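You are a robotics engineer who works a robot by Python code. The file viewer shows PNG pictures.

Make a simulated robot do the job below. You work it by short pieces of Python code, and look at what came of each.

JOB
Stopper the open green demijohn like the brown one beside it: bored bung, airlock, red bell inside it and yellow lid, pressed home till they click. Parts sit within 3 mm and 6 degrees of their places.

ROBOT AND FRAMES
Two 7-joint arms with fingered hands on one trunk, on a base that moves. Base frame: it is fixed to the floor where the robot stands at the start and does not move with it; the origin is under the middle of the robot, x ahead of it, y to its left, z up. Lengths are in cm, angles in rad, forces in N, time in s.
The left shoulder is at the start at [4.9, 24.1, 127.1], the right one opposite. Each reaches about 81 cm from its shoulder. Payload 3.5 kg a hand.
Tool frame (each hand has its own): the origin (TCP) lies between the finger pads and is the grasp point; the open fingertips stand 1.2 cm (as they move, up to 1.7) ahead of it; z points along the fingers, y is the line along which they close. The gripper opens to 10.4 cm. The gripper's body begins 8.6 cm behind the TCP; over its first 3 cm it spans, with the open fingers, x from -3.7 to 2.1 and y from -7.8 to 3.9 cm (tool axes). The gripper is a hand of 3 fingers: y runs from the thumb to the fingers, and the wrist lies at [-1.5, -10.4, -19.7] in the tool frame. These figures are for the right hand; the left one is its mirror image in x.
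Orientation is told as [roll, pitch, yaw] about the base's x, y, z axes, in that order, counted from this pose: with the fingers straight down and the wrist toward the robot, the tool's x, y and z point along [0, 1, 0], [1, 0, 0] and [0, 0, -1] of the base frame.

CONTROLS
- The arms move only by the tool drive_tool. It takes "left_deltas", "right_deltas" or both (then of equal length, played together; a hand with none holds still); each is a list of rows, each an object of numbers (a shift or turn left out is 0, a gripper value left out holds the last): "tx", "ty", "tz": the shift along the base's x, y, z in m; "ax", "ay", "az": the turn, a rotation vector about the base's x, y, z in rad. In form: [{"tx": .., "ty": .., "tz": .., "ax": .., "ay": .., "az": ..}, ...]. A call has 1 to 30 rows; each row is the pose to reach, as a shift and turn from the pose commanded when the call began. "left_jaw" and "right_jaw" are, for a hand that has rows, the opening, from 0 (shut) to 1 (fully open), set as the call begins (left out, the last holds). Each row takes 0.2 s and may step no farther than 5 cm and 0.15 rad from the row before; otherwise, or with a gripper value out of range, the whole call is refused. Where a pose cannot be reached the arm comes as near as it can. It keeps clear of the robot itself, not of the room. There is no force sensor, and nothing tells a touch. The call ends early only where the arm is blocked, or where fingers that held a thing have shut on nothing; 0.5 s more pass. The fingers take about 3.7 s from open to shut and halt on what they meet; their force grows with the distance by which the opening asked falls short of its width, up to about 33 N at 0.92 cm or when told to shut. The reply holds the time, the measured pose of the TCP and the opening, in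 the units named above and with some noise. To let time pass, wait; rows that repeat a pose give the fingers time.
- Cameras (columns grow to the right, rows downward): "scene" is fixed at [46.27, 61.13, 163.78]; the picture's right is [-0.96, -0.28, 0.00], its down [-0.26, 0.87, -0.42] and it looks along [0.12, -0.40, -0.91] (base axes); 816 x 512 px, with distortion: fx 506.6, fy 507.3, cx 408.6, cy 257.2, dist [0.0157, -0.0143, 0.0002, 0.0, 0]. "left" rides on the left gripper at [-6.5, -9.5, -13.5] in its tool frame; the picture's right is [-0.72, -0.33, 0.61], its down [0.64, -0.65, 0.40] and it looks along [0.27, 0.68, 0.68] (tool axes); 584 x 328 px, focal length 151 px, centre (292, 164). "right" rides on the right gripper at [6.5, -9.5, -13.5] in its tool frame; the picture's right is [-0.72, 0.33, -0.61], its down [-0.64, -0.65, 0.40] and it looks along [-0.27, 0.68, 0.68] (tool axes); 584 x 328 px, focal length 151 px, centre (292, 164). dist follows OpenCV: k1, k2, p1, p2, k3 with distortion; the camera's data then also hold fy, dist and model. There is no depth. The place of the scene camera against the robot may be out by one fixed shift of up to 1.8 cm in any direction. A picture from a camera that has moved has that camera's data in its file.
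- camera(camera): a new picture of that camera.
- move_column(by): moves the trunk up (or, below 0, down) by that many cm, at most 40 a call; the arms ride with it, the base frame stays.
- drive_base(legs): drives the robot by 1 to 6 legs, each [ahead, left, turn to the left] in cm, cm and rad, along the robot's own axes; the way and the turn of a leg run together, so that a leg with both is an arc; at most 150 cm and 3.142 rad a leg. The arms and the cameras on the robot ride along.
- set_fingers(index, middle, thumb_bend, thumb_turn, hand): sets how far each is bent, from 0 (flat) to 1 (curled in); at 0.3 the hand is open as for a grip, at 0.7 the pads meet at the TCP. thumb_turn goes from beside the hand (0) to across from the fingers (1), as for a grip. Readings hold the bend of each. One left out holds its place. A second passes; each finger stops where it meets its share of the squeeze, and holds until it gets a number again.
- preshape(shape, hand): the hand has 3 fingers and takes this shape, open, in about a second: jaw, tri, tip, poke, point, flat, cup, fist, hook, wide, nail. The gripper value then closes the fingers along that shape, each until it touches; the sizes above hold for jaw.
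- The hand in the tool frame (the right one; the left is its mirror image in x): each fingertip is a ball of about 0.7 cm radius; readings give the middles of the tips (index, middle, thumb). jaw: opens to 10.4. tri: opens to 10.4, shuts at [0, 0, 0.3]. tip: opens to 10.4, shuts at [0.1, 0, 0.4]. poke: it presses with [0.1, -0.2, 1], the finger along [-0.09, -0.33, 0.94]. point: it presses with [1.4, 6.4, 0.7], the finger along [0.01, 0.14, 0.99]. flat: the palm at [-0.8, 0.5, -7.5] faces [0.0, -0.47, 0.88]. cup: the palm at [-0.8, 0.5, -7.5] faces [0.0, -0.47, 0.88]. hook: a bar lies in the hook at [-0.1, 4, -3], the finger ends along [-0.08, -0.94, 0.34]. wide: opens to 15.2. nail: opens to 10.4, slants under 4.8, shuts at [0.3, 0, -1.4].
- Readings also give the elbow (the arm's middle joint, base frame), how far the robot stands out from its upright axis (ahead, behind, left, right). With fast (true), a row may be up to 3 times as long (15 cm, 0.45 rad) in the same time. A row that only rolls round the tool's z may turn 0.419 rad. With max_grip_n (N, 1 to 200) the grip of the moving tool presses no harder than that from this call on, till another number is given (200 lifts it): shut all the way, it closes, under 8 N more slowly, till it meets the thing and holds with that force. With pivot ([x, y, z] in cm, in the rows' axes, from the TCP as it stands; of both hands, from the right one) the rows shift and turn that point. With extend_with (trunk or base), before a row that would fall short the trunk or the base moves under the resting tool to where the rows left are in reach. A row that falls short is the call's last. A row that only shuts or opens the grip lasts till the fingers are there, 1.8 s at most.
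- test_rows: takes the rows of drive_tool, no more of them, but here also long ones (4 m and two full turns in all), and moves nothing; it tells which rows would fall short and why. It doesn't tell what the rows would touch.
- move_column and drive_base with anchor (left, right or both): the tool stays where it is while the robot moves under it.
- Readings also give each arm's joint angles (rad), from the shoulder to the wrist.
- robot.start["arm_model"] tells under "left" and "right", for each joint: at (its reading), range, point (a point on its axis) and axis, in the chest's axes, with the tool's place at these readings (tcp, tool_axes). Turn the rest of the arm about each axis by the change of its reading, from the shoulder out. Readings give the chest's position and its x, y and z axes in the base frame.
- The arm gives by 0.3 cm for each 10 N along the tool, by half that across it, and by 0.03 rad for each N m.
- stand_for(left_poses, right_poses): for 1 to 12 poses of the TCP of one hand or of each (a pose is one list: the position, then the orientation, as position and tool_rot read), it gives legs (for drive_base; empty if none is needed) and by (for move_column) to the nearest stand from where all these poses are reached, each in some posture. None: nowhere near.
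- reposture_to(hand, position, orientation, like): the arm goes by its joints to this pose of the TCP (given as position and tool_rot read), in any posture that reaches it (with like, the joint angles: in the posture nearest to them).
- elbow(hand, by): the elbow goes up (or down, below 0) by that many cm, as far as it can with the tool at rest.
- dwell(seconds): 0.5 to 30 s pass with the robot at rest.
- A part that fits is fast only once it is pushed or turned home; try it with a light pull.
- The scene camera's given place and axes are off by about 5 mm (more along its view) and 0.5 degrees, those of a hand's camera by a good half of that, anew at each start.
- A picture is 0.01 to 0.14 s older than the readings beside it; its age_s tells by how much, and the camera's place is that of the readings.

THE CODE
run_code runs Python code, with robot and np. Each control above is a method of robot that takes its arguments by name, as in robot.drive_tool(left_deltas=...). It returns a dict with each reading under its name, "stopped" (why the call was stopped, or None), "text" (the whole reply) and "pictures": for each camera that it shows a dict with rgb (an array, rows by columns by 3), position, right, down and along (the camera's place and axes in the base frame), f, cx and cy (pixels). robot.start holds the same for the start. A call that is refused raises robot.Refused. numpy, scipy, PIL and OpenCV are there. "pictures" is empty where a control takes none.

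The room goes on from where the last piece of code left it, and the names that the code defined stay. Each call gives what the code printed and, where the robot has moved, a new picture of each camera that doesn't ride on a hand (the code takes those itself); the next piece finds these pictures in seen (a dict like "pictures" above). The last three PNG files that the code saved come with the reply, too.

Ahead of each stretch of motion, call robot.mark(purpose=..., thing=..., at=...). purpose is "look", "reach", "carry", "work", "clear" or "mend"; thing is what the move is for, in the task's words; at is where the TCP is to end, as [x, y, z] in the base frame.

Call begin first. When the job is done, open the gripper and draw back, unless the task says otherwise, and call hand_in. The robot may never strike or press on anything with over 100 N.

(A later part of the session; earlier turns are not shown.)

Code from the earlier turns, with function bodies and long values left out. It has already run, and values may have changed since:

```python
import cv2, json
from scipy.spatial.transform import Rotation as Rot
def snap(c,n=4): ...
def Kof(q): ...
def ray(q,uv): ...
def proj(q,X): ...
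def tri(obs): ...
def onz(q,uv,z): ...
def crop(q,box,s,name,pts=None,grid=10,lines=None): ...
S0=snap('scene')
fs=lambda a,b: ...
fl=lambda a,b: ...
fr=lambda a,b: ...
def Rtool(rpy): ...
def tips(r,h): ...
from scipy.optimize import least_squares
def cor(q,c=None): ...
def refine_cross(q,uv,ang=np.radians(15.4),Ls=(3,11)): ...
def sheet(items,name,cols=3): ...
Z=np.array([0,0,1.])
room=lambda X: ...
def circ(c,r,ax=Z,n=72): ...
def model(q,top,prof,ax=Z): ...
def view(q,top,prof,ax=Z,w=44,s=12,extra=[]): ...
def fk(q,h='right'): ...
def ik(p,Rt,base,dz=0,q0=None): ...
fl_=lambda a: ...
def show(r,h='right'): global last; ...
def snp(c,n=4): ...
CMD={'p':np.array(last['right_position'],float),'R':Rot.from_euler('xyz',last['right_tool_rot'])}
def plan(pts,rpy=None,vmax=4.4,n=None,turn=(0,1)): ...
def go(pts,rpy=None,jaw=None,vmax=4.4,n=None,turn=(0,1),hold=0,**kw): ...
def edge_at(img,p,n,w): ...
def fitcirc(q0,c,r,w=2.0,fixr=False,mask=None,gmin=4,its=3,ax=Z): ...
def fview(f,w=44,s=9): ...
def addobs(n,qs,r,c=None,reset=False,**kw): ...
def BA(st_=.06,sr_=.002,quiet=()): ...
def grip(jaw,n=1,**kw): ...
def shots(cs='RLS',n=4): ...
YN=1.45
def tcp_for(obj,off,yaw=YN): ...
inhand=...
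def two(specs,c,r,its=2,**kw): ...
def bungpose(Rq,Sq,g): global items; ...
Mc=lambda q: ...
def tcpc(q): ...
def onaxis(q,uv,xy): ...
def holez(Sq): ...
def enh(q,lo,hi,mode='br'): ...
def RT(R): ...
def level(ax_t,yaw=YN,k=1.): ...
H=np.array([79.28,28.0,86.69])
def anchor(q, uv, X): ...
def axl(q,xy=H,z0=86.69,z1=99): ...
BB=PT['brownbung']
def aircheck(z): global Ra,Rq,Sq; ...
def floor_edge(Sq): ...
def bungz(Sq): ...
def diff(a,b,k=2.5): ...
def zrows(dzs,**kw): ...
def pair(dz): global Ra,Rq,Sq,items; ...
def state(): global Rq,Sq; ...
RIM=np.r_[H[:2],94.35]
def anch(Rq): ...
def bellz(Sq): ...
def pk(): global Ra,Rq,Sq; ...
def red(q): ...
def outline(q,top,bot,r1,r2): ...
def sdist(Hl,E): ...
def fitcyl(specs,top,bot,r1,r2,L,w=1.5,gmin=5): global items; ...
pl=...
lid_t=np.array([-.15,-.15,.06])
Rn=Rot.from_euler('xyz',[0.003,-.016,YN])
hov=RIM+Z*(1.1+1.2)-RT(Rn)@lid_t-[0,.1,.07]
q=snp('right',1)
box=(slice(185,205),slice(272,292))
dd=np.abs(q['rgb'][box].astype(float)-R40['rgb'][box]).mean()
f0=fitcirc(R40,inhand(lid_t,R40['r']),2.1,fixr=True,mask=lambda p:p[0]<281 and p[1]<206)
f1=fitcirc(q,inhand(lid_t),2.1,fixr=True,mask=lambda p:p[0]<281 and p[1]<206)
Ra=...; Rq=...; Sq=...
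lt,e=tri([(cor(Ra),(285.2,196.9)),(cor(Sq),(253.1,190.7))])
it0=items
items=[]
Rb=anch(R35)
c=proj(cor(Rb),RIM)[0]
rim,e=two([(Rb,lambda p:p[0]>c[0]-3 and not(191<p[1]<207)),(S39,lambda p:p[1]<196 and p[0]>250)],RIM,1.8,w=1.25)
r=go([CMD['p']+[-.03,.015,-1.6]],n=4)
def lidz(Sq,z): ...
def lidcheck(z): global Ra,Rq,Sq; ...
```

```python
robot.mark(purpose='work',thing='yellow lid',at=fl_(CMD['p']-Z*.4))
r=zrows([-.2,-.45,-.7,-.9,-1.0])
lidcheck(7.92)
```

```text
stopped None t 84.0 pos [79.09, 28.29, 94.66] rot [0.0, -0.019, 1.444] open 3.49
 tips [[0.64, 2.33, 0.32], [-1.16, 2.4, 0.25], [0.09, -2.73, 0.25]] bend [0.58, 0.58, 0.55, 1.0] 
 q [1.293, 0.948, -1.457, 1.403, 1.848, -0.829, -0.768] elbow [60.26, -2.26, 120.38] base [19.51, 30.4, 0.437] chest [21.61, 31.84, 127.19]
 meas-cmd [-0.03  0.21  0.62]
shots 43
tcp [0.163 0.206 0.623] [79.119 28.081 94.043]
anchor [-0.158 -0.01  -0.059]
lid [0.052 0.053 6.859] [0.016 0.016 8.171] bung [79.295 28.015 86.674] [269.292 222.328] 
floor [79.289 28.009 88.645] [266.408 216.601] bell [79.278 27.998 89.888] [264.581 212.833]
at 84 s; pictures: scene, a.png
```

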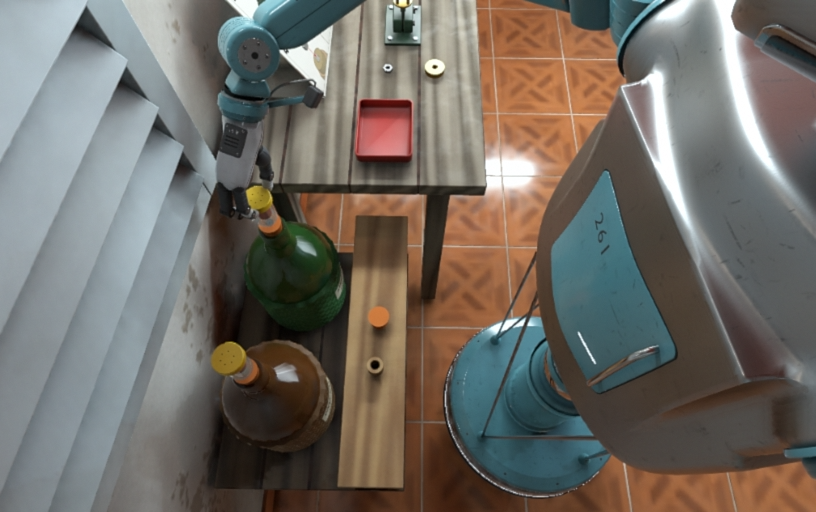

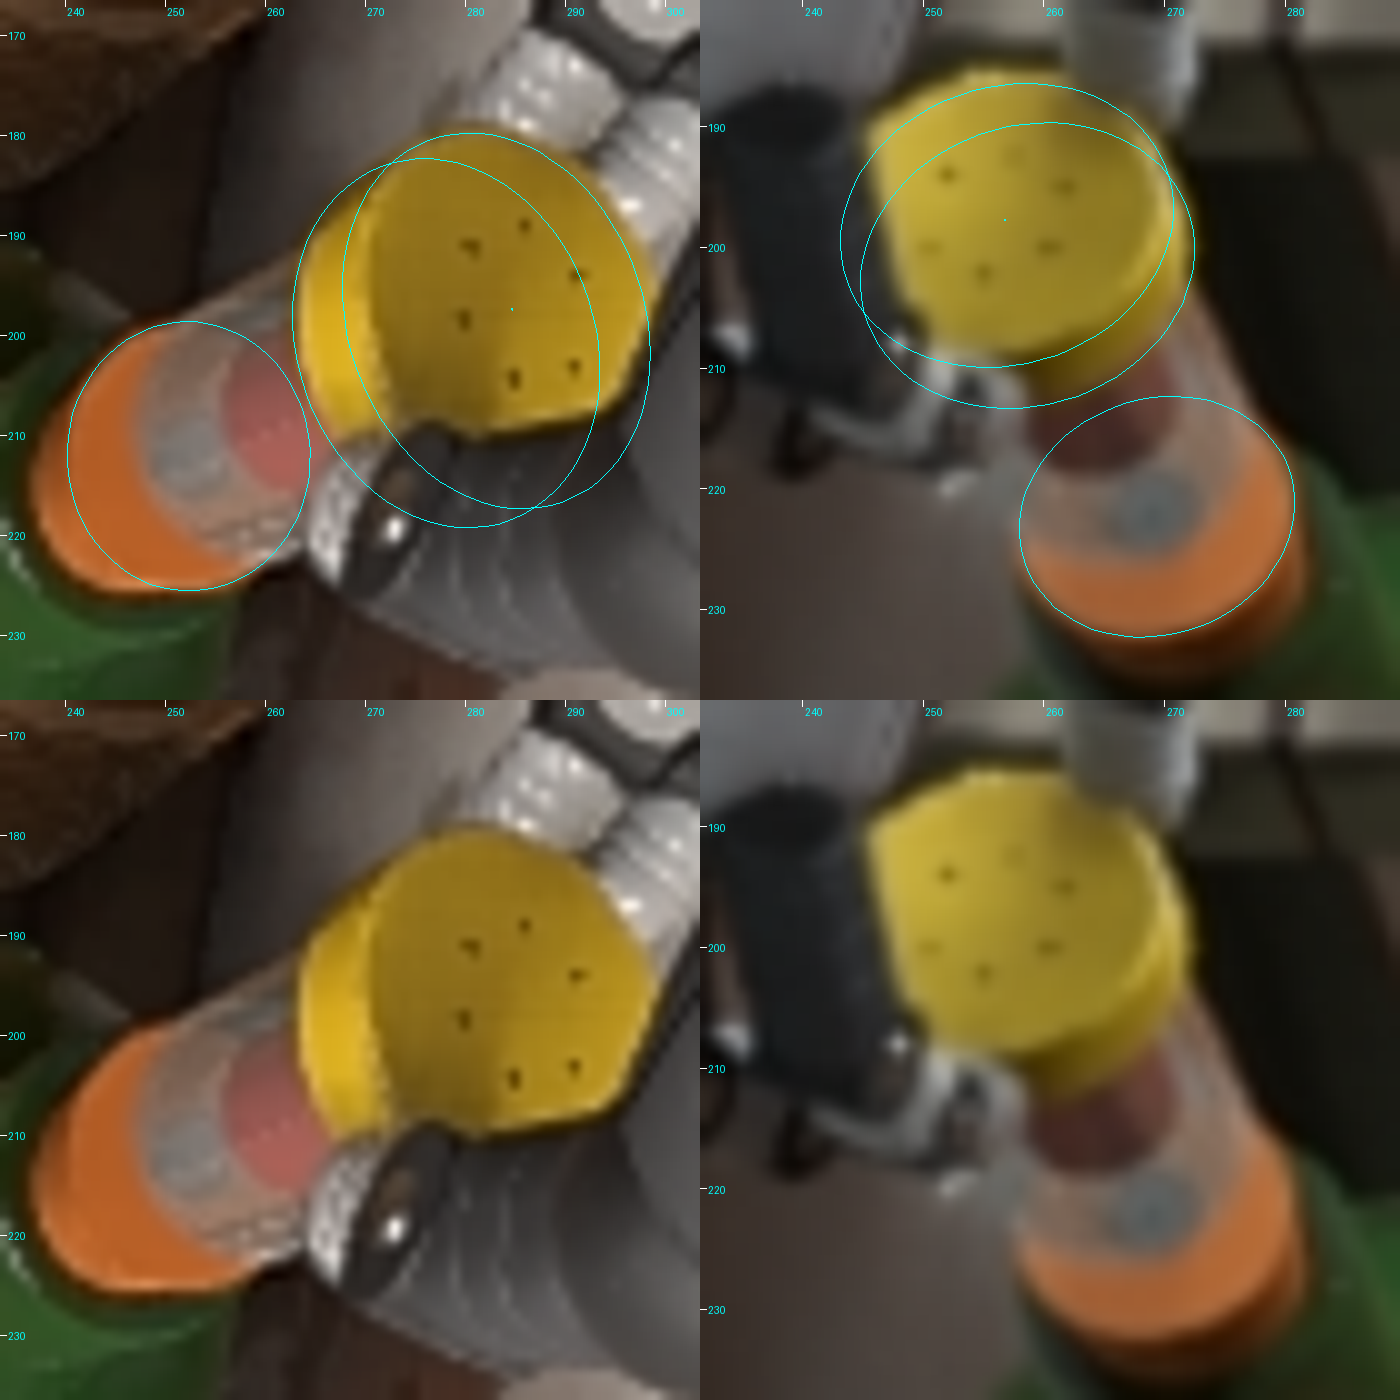

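```python
its=[]
for q in(R4,R8,R14,R34,R42):
    cb=proj(cor(q),BB)[0]
    f=fitcirc(q,BB+[.15,-.1,0],1.917,fixr=True,w=1.5);qa=anchor(q,f['uv'],BB)
    c=proj(cor(qa),BB+Z*6.85)[0];d=cb-c;d/=np.linalg.norm(d)
    g=fitcirc(qa,BB+Z*6.85,2.15,fixr=True,w=1.5,mask=lambda p:(p-c)@d>.3)
    c2=proj(cor(qa),BB+Z*7.85)[0]
    g2=fitcirc(qa,BB+Z*7.85,2.12,fixr=True,w=1.5,mask=lambda p:(p-c2)@d<-.3,gmin=2)
    print('brown lid low',onaxis(g['q'],g['uv'],BB)-BB,'high',onaxis(g['q'],g2['uv'],BB)-BB);its+=[fview(g),fview(g2)]
# same measure in the scene picture
f=fitcirc(S0,BB,1.917,fixr=True,mask=lambda p:(p[0]-245)+(p[1]-370)>-2,w=1.5);B2=f['c'];cb=f['uv']
c=proj(cor(S0),B2+Z*6.9)[0];d=cb-c;d/=np.linalg.norm(d)
g=fitcirc(S0,B2+Z*6.9,2.15,fixr=True,w=1.5,mask=lambda p:(p-c)@d>1)
c2=proj(cor(S0),B2+Z*8.1)[0]
g2=fitcirc(S0,B2+Z*8.1,2.12,fixr=True,w=1.5,mask=lambda p:(p-c2)@d<-1)
print('scene brown',onaxis(g['q'],g['uv'],B2)-B2,onaxis(g['q'],g2['uv'],B2)-B2,'holes',onaxis(g['q'],np.mean([(227.7,350.9),(221.6,353.8),(220,360.1),(224.4,364),(231,361.8),(233.2,355.7)],0),B2)-B2);its+=[fview(g),fview(g2)]
print('green holes',onaxis(cor(Sq),np.mean([(252,194),(257.6,192.3),(261.7,195),(260.4,200),(255,202.2),(250.5,200)],0),H)-H)
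sheet(its,'a.png',4)
sheet([(S42,(235,178,295,238),9),(Sq,(235,178,295,238),9),(diff(Sq,S42),(235,178,295,238),9),(R42,(235,165,305,235),7.7),(Rq,(235,165,305,235),7.7),(diff(Rq,R42),(235,165,305,235),7.7)],'b.png')
```

```text
anchor [-0.176  0.028  0.037]
brown lid low [-0.143  0.006  6.78 ] high [-0.075  0.004  7.928]
anchor [-0.148  0.089  0.203]
brown lid low [-0.084  0.004  6.832] high [ 0.035 -0.002  8.071]
anchor [-0.163  0.048  0.06 ]
brown lid low [-0.189  0.011  6.803] high [-0.088  0.005  7.947]
anchor [-0.213  0.025  0.019]
brown lid low [-0.145  0.007  6.792] high [-0.117  0.006  7.981]
anchor [-0.161  0.076  0.102]
brown lid low [-0.117  0.005  6.811] high [-0.06   0.003  7.955]
scene brown [-0.015 -0.045  6.823] [-0.025 -0.078  8.122] holes [0.015 0.047 8.07 ]
green holes [0.032 0.033 8.094]
at 84 s; pictures: a.png, b.png
```

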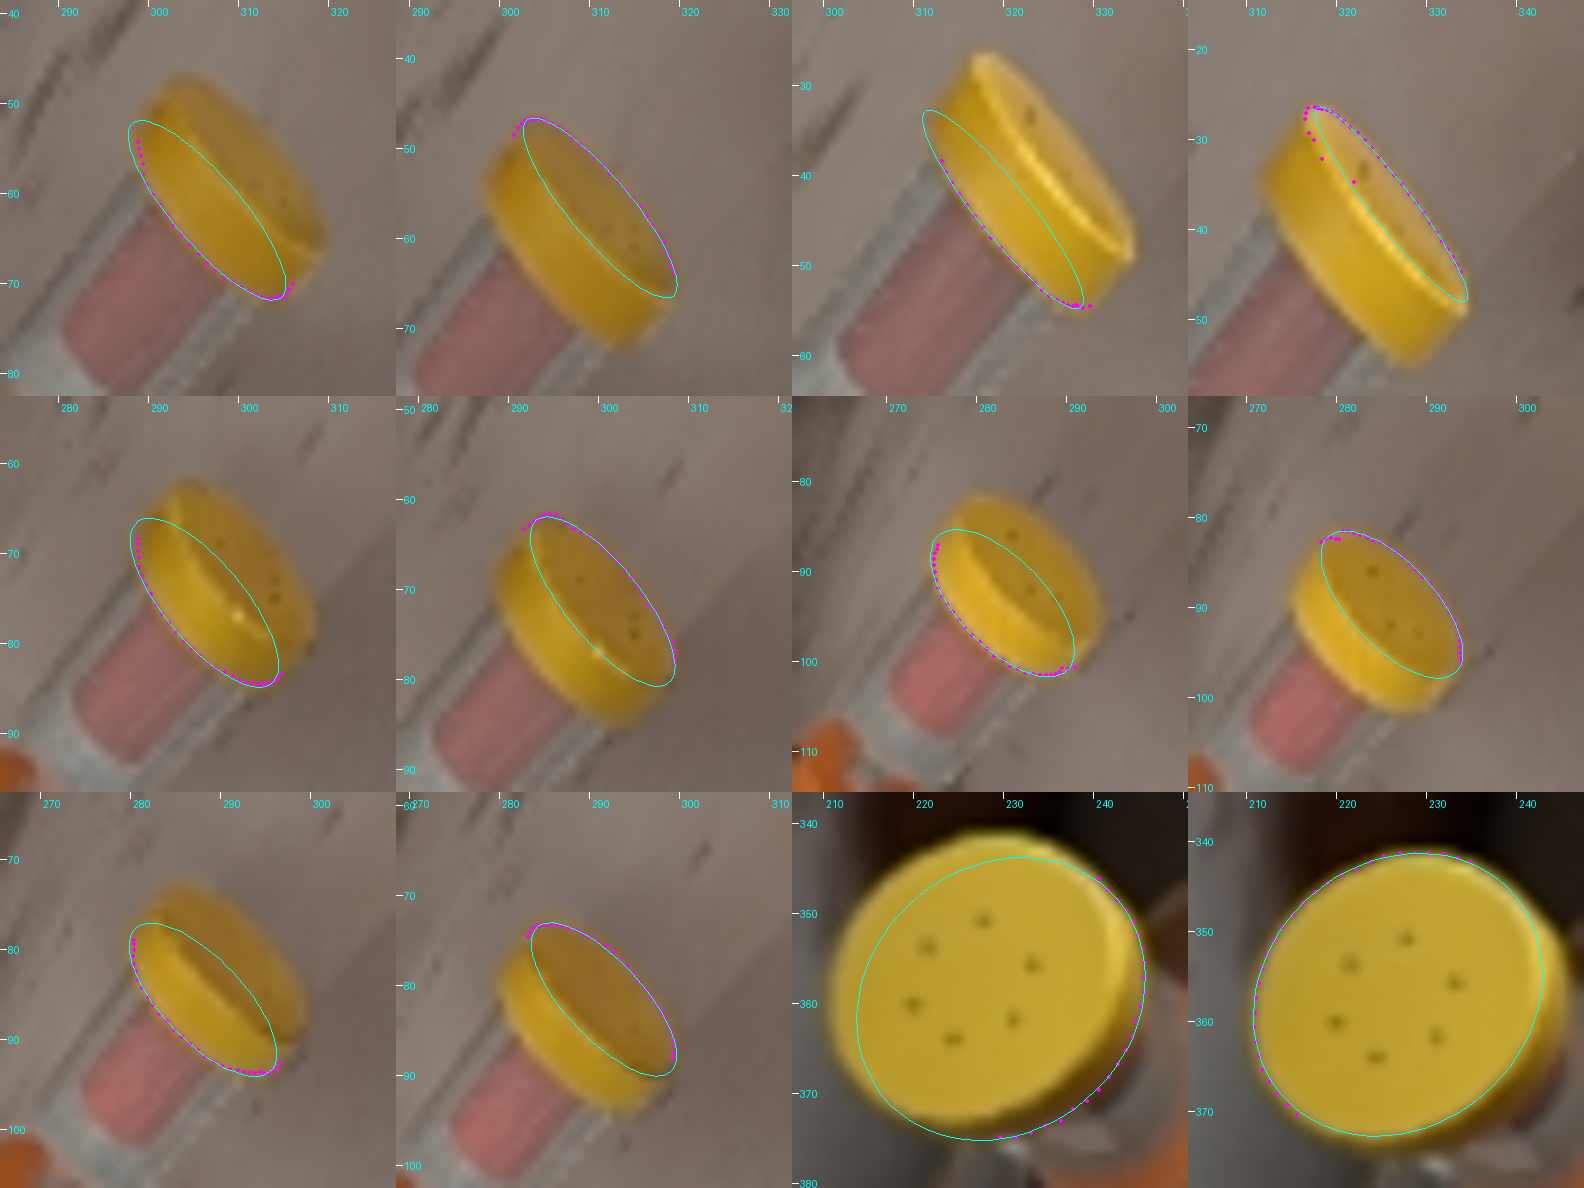

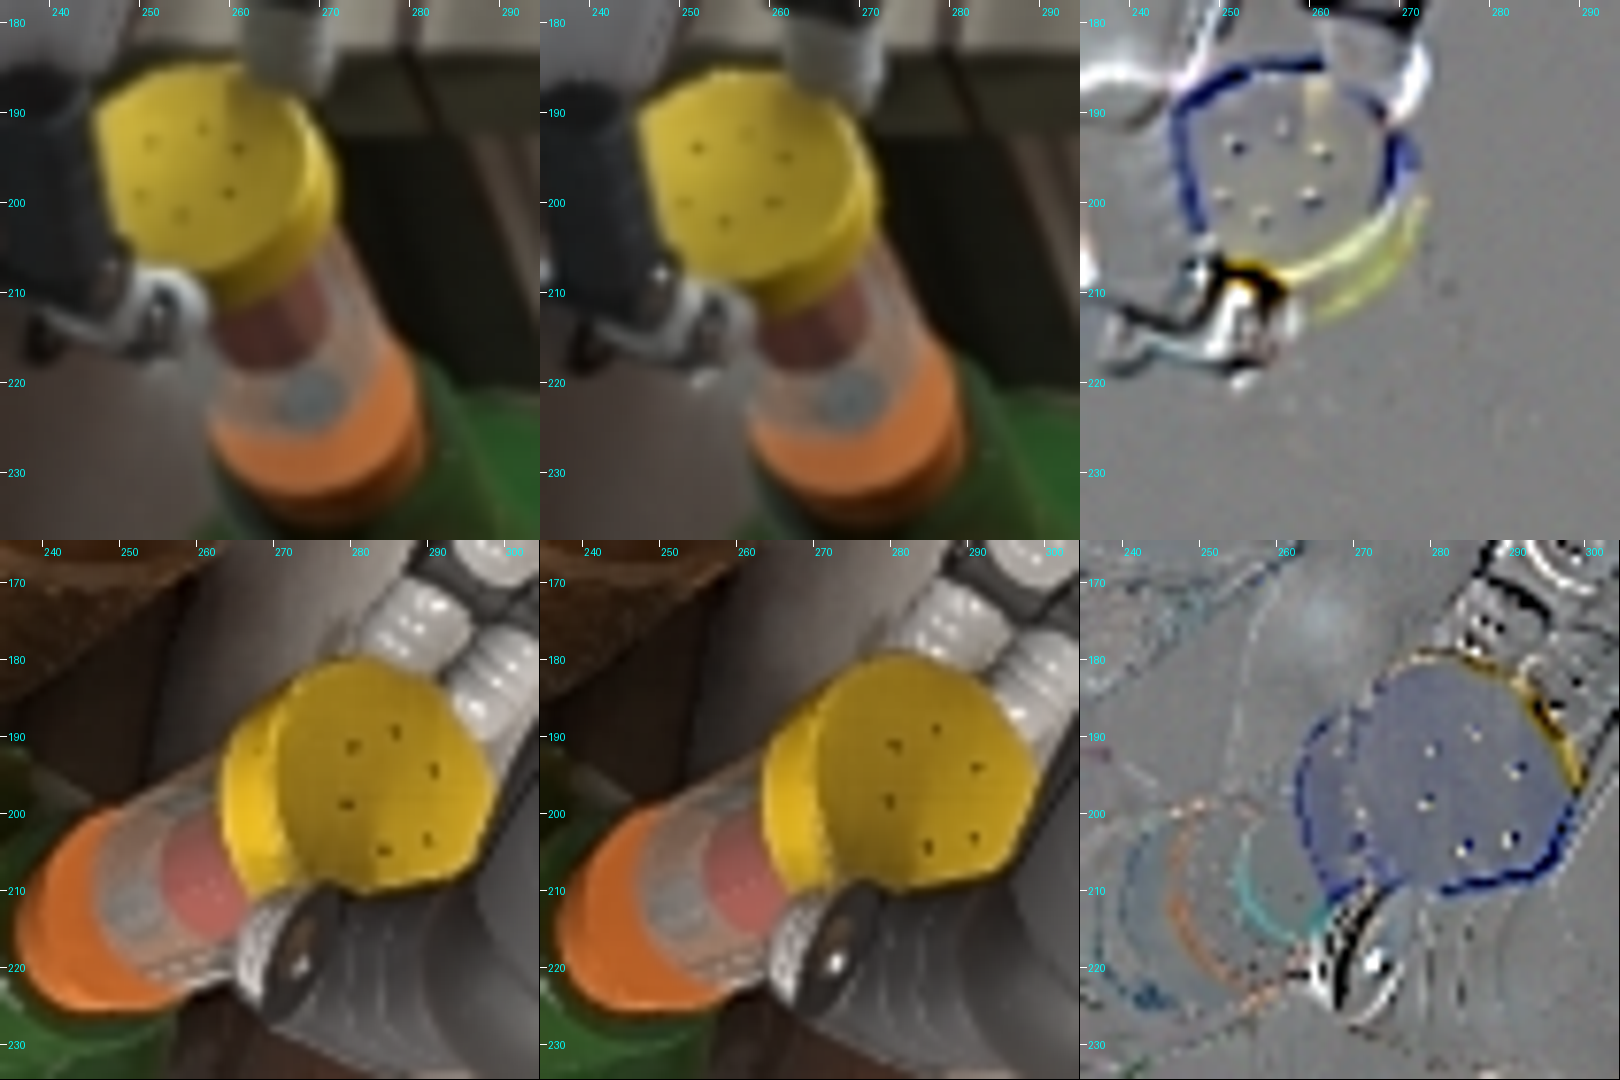

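```python
r=zrows([.3,.58,.75,.84,.88])
lidcheck(8.07)
sheet([(S43,(235,178,295,238),9),(Sq,(235,178,295,238),9),(diff(Sq,S43),(235,178,295,238),9),(R42,(235,165,305,235),7.7),(Rq,(235,165,305,235),7.7),(diff(Rq,R42),(235,165,305,235),7.7)],'a.png')
print(lidz(S43,8.07))
```

```text
stopped None t 85.4 pos [79.15, 27.97, 95.02] rot [0.003, -0.016, 1.447] open 3.64
 tips [[0.61, 2.39, 0.37], [-1.07, 2.31, 0.34], [0.09, -2.73, 0.25]] bend [0.58, 0.57, 0.55, 1.0] 
 q [1.3, 0.951, -1.456, 1.414, 1.843, -0.838, -0.757] elbow [60.16, -1.99, 120.36] base [19.52, 30.41, 0.437] chest [21.68, 31.65, 127.24]
 meas-cmd [ 0.03 -0.11  0.1 ]
shots 44
tcp [-0.013  0.157  0.069] [79.119 28.081 94.923]
anchor [-0.034 -0.029 -0.022]
lid [0.027 0.027 7.046] [0.05  0.051 8.219] bung [79.294 28.015 86.675] [269.296 222.324] 
floor [79.285 28.005 88.643] [266.437 216.593] bell [79.276 27.996 89.892] [264.586 212.815]
(array([0.054, 0.055, 6.865]), array([0.027, 0.027, 8.172]))
at 85 s; pictures: scene, a.png
```

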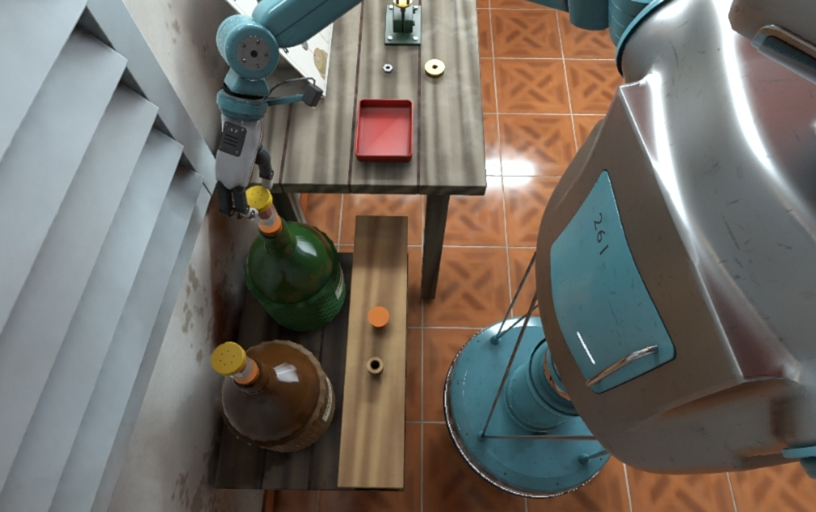

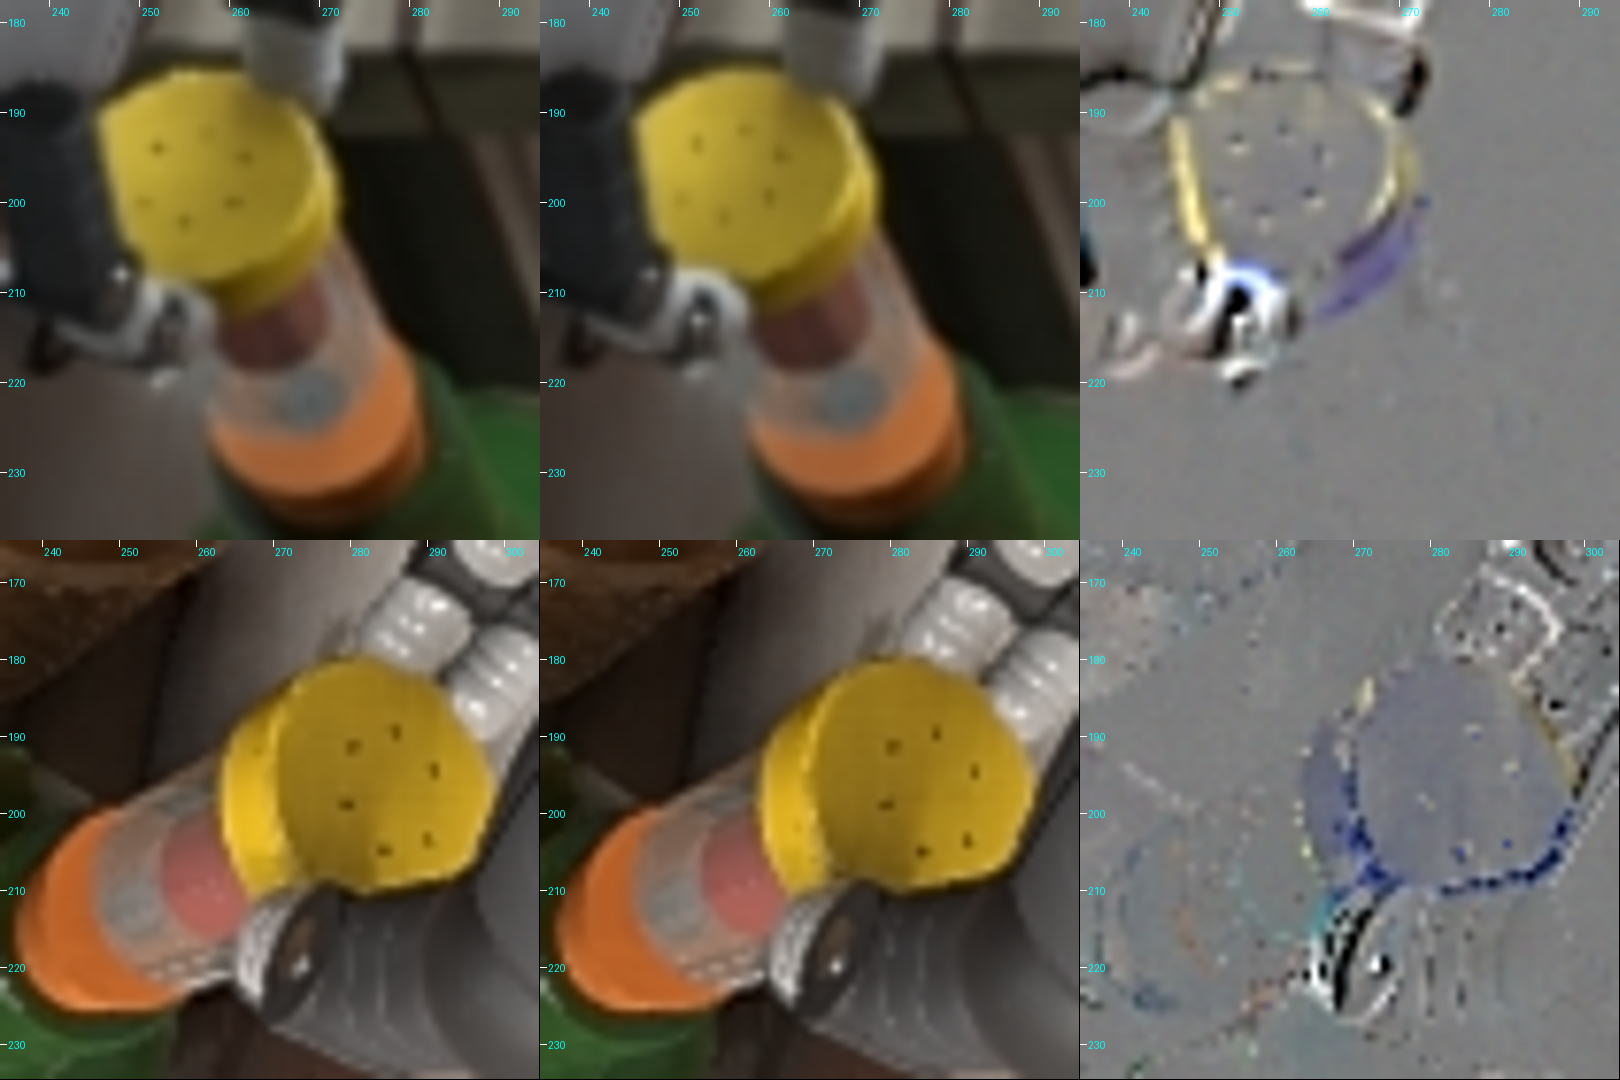

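```python
robot.mark(purpose='mend',thing='yellow lid',at=fl_(CMD['p']-Z*.2))
def step(dz,**kw):
    global Rq,Sq,last
    r=robot.drive_tool(right_deltas=[{'tz':float(d/100)} for d in np.atleast_1d(dz)],**kw);CMD['p']=CMD['p']+Z*np.atleast_1d(dz)[-1];last=r
    Rq,Sq=shots('RS',n=8);a,b=lidz(Sq,8.07)
    c=proj(cor(Rq),H)[0];f=fitcirc(Rq,H,1.917,fixr=True,mask=lambda p:p[0]<c[0]-3 or (p[1]>c[1]+11 and p[0]<c[0]+3),w=1.5)
    g=fitcirc(Rq,H+Z*6.95,2.15,fixr=True,mask=lambda p:p[0]<268 and 189<p[1]<209,w=1.5)
    print('t',r['t'],r['stopped'],'cmd %.2f'%CMD['p'][2],'z',r['right_position'][2],'lid',a,b,'bung %.3f'%bungz(Sq)[0][2],'hand: bung',f['uv'].round(2),'lid',g['uv'].round(2),'d',(g['uv']-f['uv']).round(2));return a[2]
for i in range(4):
    z=step(-.12)
    if z<6.89:break
```

```text
shots 45
t 85.9 None cmd 94.80 z 94.79 lid [0.021 0.021 6.983] [0.062 0.063 8.205] bung 86.682 hand: bung [252.83 211.7 ] lid [279.24 199.82] d [ 26.41 -11.87]
shots 46
t 86.6 None cmd 94.68 z 94.87 lid [0.013 0.013 6.905] [0.048 0.049 8.181] bung 86.683 hand: bung [252.95 211.66] lid [279.54 199.84] d [ 26.59 -11.82]
shots 47
t 87.2 None cmd 94.56 z 94.77 lid [0.017 0.017 6.869] [0.024 0.024 8.168] bung 86.673 hand: bung [253.08 211.81] lid [279.72 199.95] d [ 26.64 -11.86]
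at 87 s; pictures: scene
```

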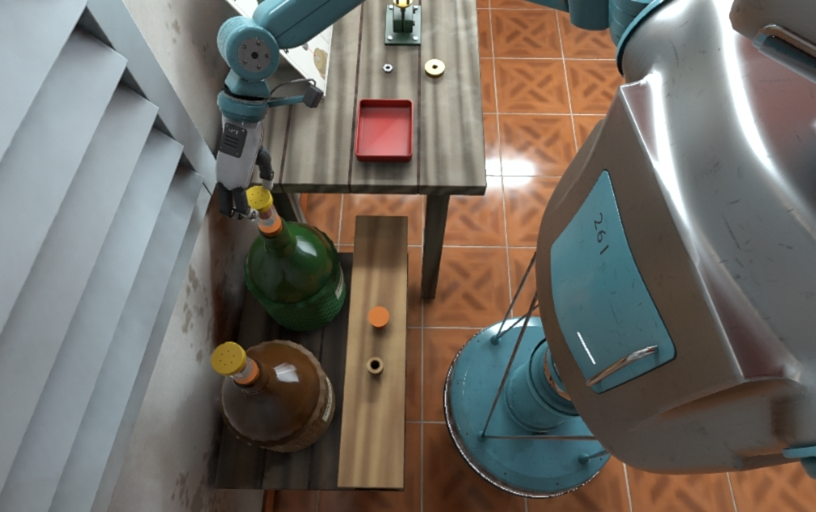

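```python
step([-.2,-.4,-.55,-.6])
step([.25,.48,.6])
step(.12)
step(.1)
sheet([(S43,(235,178,295,238),9),(Sq,(235,178,295,238),9),(diff(Sq,S43),(235,178,295,238),9),(S45,(235,178,295,238),9),(diff(S45,S43),(235,178,295,238),9),(diff(S47,S43),(235,178,295,238),9)],'a.png')
```

```text
shots 48
t 88.2 None cmd 93.96 z 94.66 lid [0.025 0.026 6.849] [0.006 0.006 8.135] bung 86.673 hand: bung [253.4 211.9] lid [280.49 200.09] d [ 27.09 -11.8 ]
shots 49
t 88.9 None cmd 94.56 z 94.72 lid [0.017 0.018 6.881] [0.023 0.024 8.165] bung 86.674 hand: bung [253.27 211.88] lid [279.96 199.98] d [ 26.69 -11.91]
shots 50
t 89.6 None cmd 94.68 z 94.75 lid [0.015 0.015 6.891] [0.035 0.036 8.162] bung 86.683 hand: bung [253.39 211.89] lid [279.89 200.  ] d [ 26.5  -11.89]
shots 51
t 90.3 None cmd 94.78 z 94.78 lid [0.025 0.025 6.828] [0.027 0.028 8.153] bung 86.673 hand: bung [253.28 211.71] lid [279.61 199.68] d [ 26.34 -12.03]
at 90 s; pictures: scene, a.png
```

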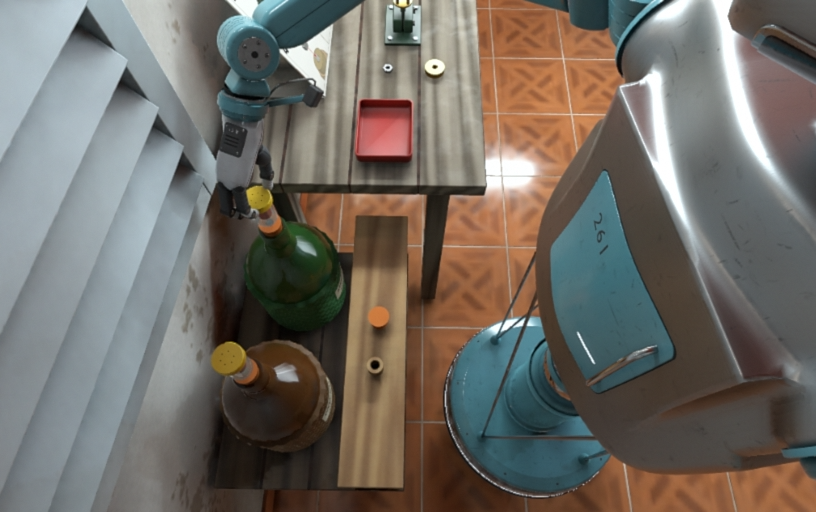

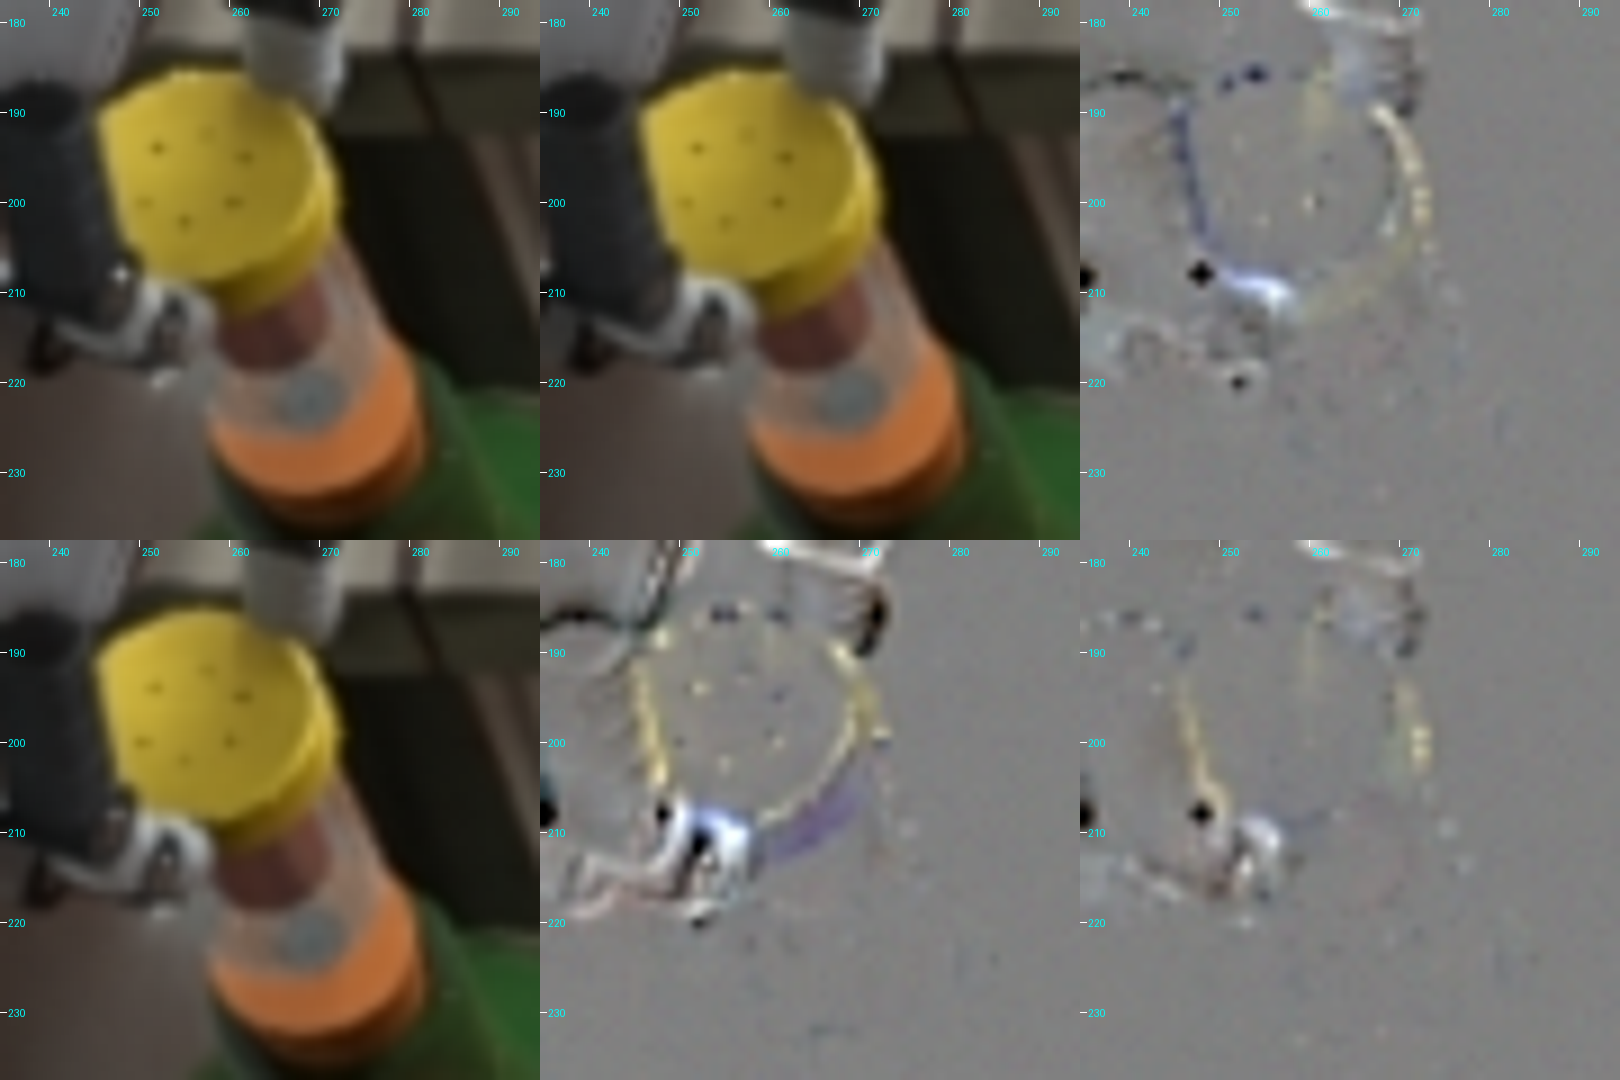

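```python
step(.08)
sheet([(S51,(235,178,295,238),9),(Sq,(235,178,295,238),9),(diff(Sq,S51),(235,178,295,238),9),(diff(S51,S50),(235,178,295,238),9),(diff(R51,R50),(235,165,305,235),7.7),(diff(Rq,R51),(235,165,305,235),7.7)],'a.png')
```

```text
shots 52
t 90.8 None cmd 94.86 z 94.87 lid [0.048 0.049 6.952] [0.066 0.068 8.212] bung 86.674 hand: bung [252.64 211.82] lid [279.32 199.76] d [ 26.68 -12.05]
at 91 s; pictures: scene, a.png
```

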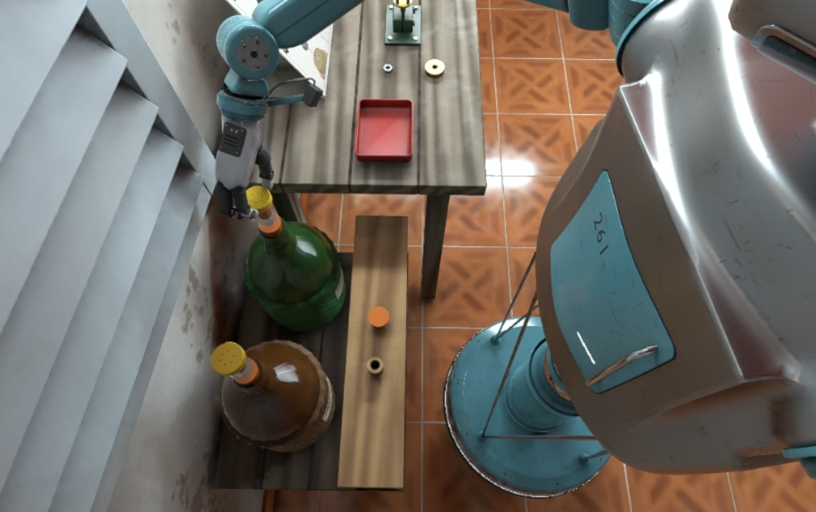

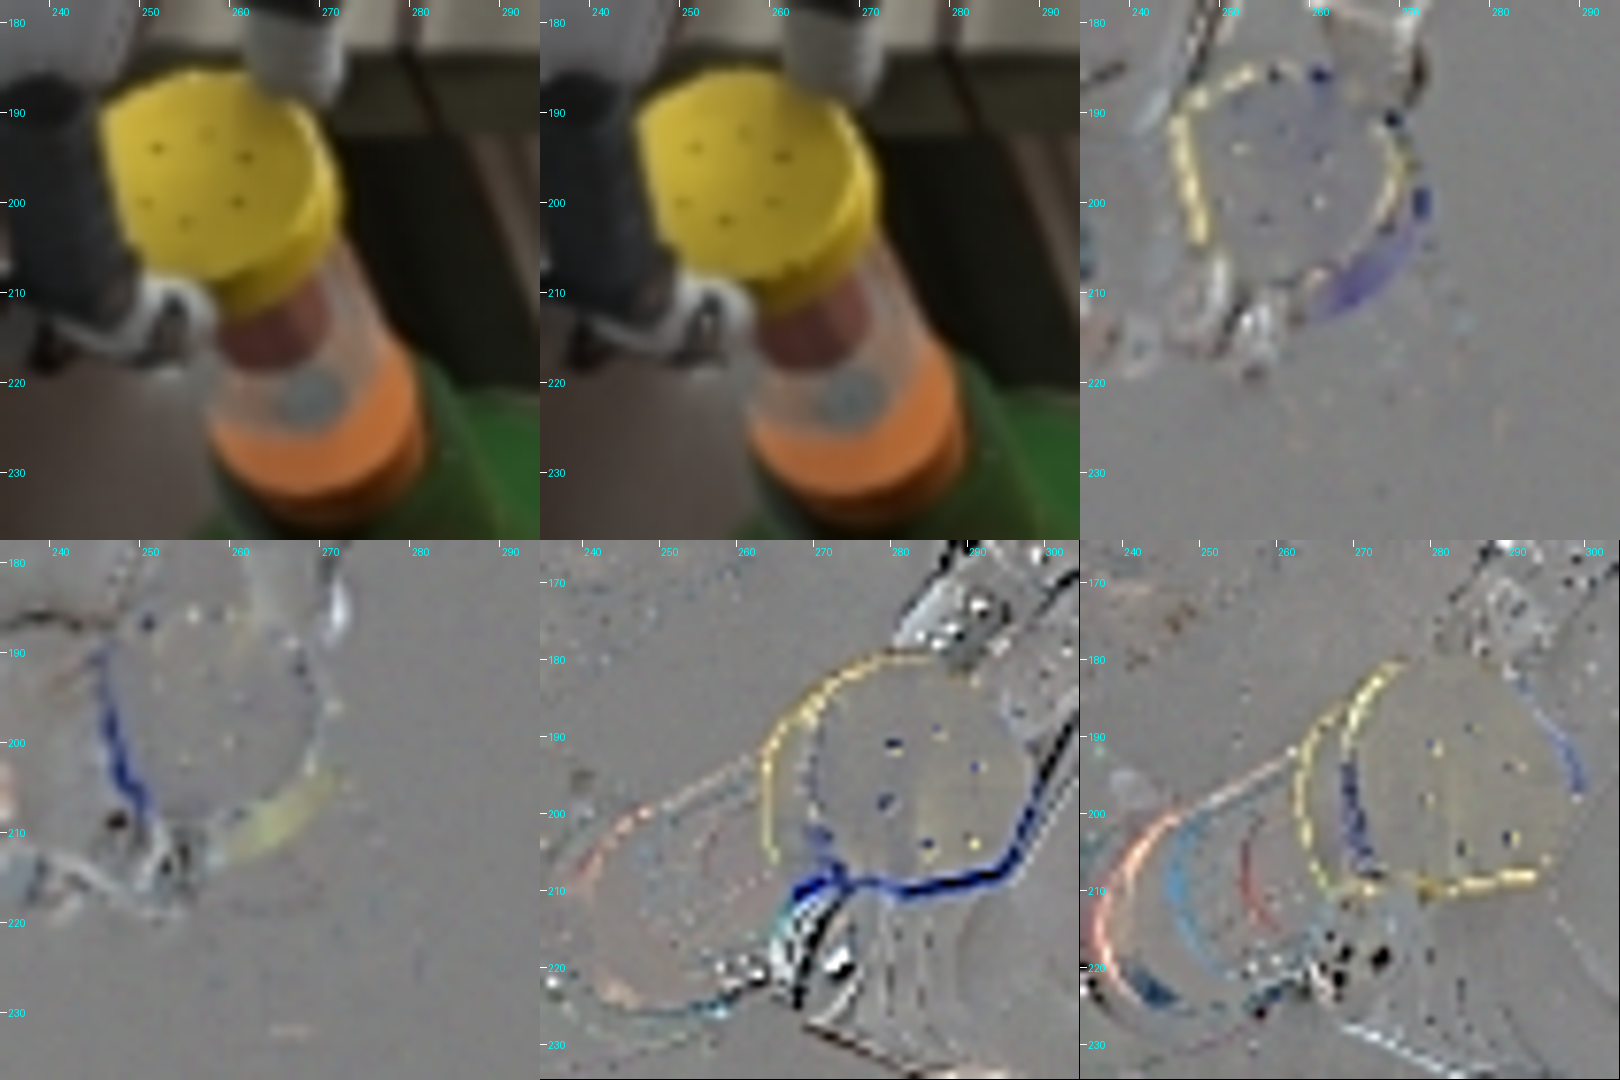

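```python
def gray(q):
    g=cv2.cvtColor(q['rgb'],cv2.COLOR_RGB2GRAY).astype(np.float32);g=np.log(g+12);g=g-cv2.GaussianBlur(g,(0,0),12);return np.clip(128+g*110,0,255).astype(np.uint8)
def motion(ref,far,frames):
    g0=gray(ref);m=np.full(g0.shape,255,np.uint8)
    cv2.fillPoly(m,[np.array([(256,178),(325,115),(584,125),(584,328),(420,328),(256,240)])],0);m[:8]=0;m[-8:]=0;m[:,:8]=0;m[:,-8:]=0
    p0=cv2.goodFeaturesToTrack(g0,400,.02,6,mask=m)
    def trk(q):
        p1,s,_=cv2.calcOpticalFlowPyrLK(g0,gray(q),p0,None,winSize=(13,13),maxLevel=3,criteria=(3,50,.001));return p1[:,0]
    qr=cor(ref);qf=cor(far[0]);qf['position']=qr['position']+np.array(far[1]);p1=trk(far[0]);X=[];ok=[]
    for a,b in zip(p0[:,0],p1):
        x,e=tri([(qr,a),(qf,b)]);d=(x-qr['position'])@qr['along'];X.append(x);ok.append(np.abs(e).max()<.5 and 5<d<300)
    ok=np.array(ok);X=np.array(X)[ok];base=proj(qr,X)-p0[ok,0];tcp=tcpc(ref)[0];print(ok.sum(),'features')
    for k,c in frames:
        q=globals()['R%d'%k];p=trk(q)[ok]
        def f(x):
            Rm=Rot.from_rotvec(x[3:]).as_matrix();o=dict(qr);o['position']=tcp+x[:3]+Rm@(qr['position']-tcp)
            for n in('right','down','along'):o[n]=Rm@qr[n]
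            return (proj(o,X)-base-p).ravel()
        x=least_squares(f,np.zeros(6),loss='cauchy',f_scale=.08,x_scale=[1,1,1,.03,.03,.03]).x
        print(k,'cmd %.2f'%c,'move',x[:3],'rot',x[3:]*1000,' z-cmd %.3f'%(x[2]-(c-frames[0][1])))
motion(R42,(R41,[.03,-.015,1.6]),[(42,95.043),(43,94.043),(44,94.923),(45,94.803),(46,94.683),(47,94.563),(48,93.963),(49,94.563),(50,94.683),(51,94.783),(52,94.863)])
motion(R21,(R20,cor(R20)['position']-cor(R21)['position']),[(21,92.2),(22,90.8),(23,92.02),(24,92.1),(25,91.95),(26,91.95),(27,91.15),(28,91.25),(29,91.25),(14,93.271),(15,91.371),(16,92.25),(18,91.12),(19,92.42)])
```

```text
184 features
42 cmd 95.04 move [0. 0. 0.] rot [0. 0. 0.]  z-cmd 0.000
43 cmd 94.04 move [ 0.054  0.056 -0.386] rot [ 3.792 -4.203 -0.932]  z-cmd 0.614
44 cmd 94.92 move [ 0.004  0.015 -0.118] rot [ 0.337 -0.704 -0.119]  z-cmd 0.002
45 cmd 94.80 move [ 0.013  0.004 -0.185] rot [ 0.635 -0.895 -0.32 ]  z-cmd 0.055
46 cmd 94.68 move [ 0.01   0.003 -0.25 ] rot [ 0.495 -1.091 -0.295]  z-cmd 0.110
47 cmd 94.56 move [-0.011  0.039 -0.316] rot [ 0.864 -1.563 -1.344]  z-cmd 0.164
48 cmd 93.96 move [-0.035  0.066 -0.44 ] rot [ 3.326 -4.325 -1.631]  z-cmd 0.640
49 cmd 94.56 move [-0.036  0.043 -0.345] rot [ 0.925 -1.772 -0.805]  z-cmd 0.135
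50 cmd 94.68 move [-0.049  0.04  -0.284] rot [-0.114 -0.712 -0.398]  z-cmd 0.076
51 cmd 94.78 move [-0.048  0.007 -0.242] rot [-0.372 -0.602 -0.048]  z-cmd 0.018
52 cmd 94.86 move [ 0.014  0.011 -0.191] rot [-0.141  0.083  0.067]  z-cmd -0.011
131 features
21 cmd 92.20 move [0. 0. 0.] rot [0. 0. 0.]  z-cmd 0.000
22 cmd 90.80 move [ 0.028  0.149 -0.359] rot [ 2.815 -3.029 -2.454]  z-cmd 1.041
23 cmd 92.02 move [ 0.007  0.091 -0.246] rot [-1.453  1.912 -0.209]  z-cmd -0.066
24 cmd 92.10 move [-0.003  0.093 -0.239] rot [-1.334  1.633 -0.543]  z-cmd -0.139
25 cmd 91.95 move [ 0.04  -0.011 -0.322] rot [-1.907  1.878 -0.014]  z-cmd -0.072
26 cmd 91.95 move [ 0.049  0.008 -0.317] rot [-1.555  1.862 -0.063]  z-cmd -0.067
27 cmd 91.15 move [ 0.067  0.08  -0.594] rot [ 2.863 -2.586 -1.336]  z-cmd 0.456
28 cmd 91.25 move [ 0.116  0.084 -0.606] rot [ 1.73  -0.226 -0.865]  z-cmd 0.344
29 cmd 91.25 move [ 0.101 -0.039 -1.024] rot [-1.521 -0.001  0.446]  z-cmd -0.074
14 cmd 93.27 move [-0.165  0.01   1.103] rot [  2.726 -14.64   -0.218]  z-cmd 0.032
15 cmd 91.37 move [-0.033  0.122 -0.348] rot [  5.478 -18.535  -0.321]  z-cmd 0.481
16 cmd 92.25 move [-0.195  0.008 -0.012] rot [  3.073 -14.599  -0.367]  z-cmd -0.062
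18 cmd 91.12 move [ 0.062  0.156 -0.403] rot [  5.949 -20.88   -0.909]  z-cmd 0.677
19 cmd 92.42 move [-0.178  0.026  0.241] rot [  2.716 -15.663  -0.378]  z-cmd 0.021
at 91 s; pictures: none, as the robot has not moved
```

```python
r=zrows([.4,1.1,1.7,1.9])
Rq,Sq=shots('RS',n=8);Ra=anch(Rq);print(lidz(Sq,10.05))
lt=H+Z*10.05
t_,b_=fitcyl([(Ra,lambda p:p[1]<208 and p[0]<281 or (p[0]>296 and p[1]<197)),(Sq,lambda p:(p[1]<183 and p[0]<257) or (p[0]>256 and p[1]>184))],lt-Z*.1,lt-Z*1.1,2.13,2.13,1.05)
sheet(items,'a.png');print(CMD['p'])
```

```text
stopped None t 91.9 pos [79.2, 28.08, 96.86] rot [0.003, -0.015, 1.447] open 3.68
 tips [[0.6, 2.4, 0.39], [-1.09, 2.4, 0.33], [0.05, -2.81, 0.28]] bend [0.57, 0.57, 0.55, 1.0] 
 q [1.326, 0.965, -1.435, 1.438, 1.833, -0.876, -0.726] elbow [60.11, -2.45, 121.39] base [19.52, 30.41, 0.437] chest [21.83, 31.6, 127.14]
 meas-cmd [ 0.08 -0.    0.1 ]
shots 53
anchor [-0.015  0.067  0.018]
(array([0.081, 0.083, 8.929]), array([ 0.129,  0.133, 10.205]))
top [ 0.064  0.098 10.064] bot [0.136 0.063 9.017] tilt deg [-3.945  1.898]
[79.119 28.081 96.763]
at 92 s; pictures: scene, a.png
```

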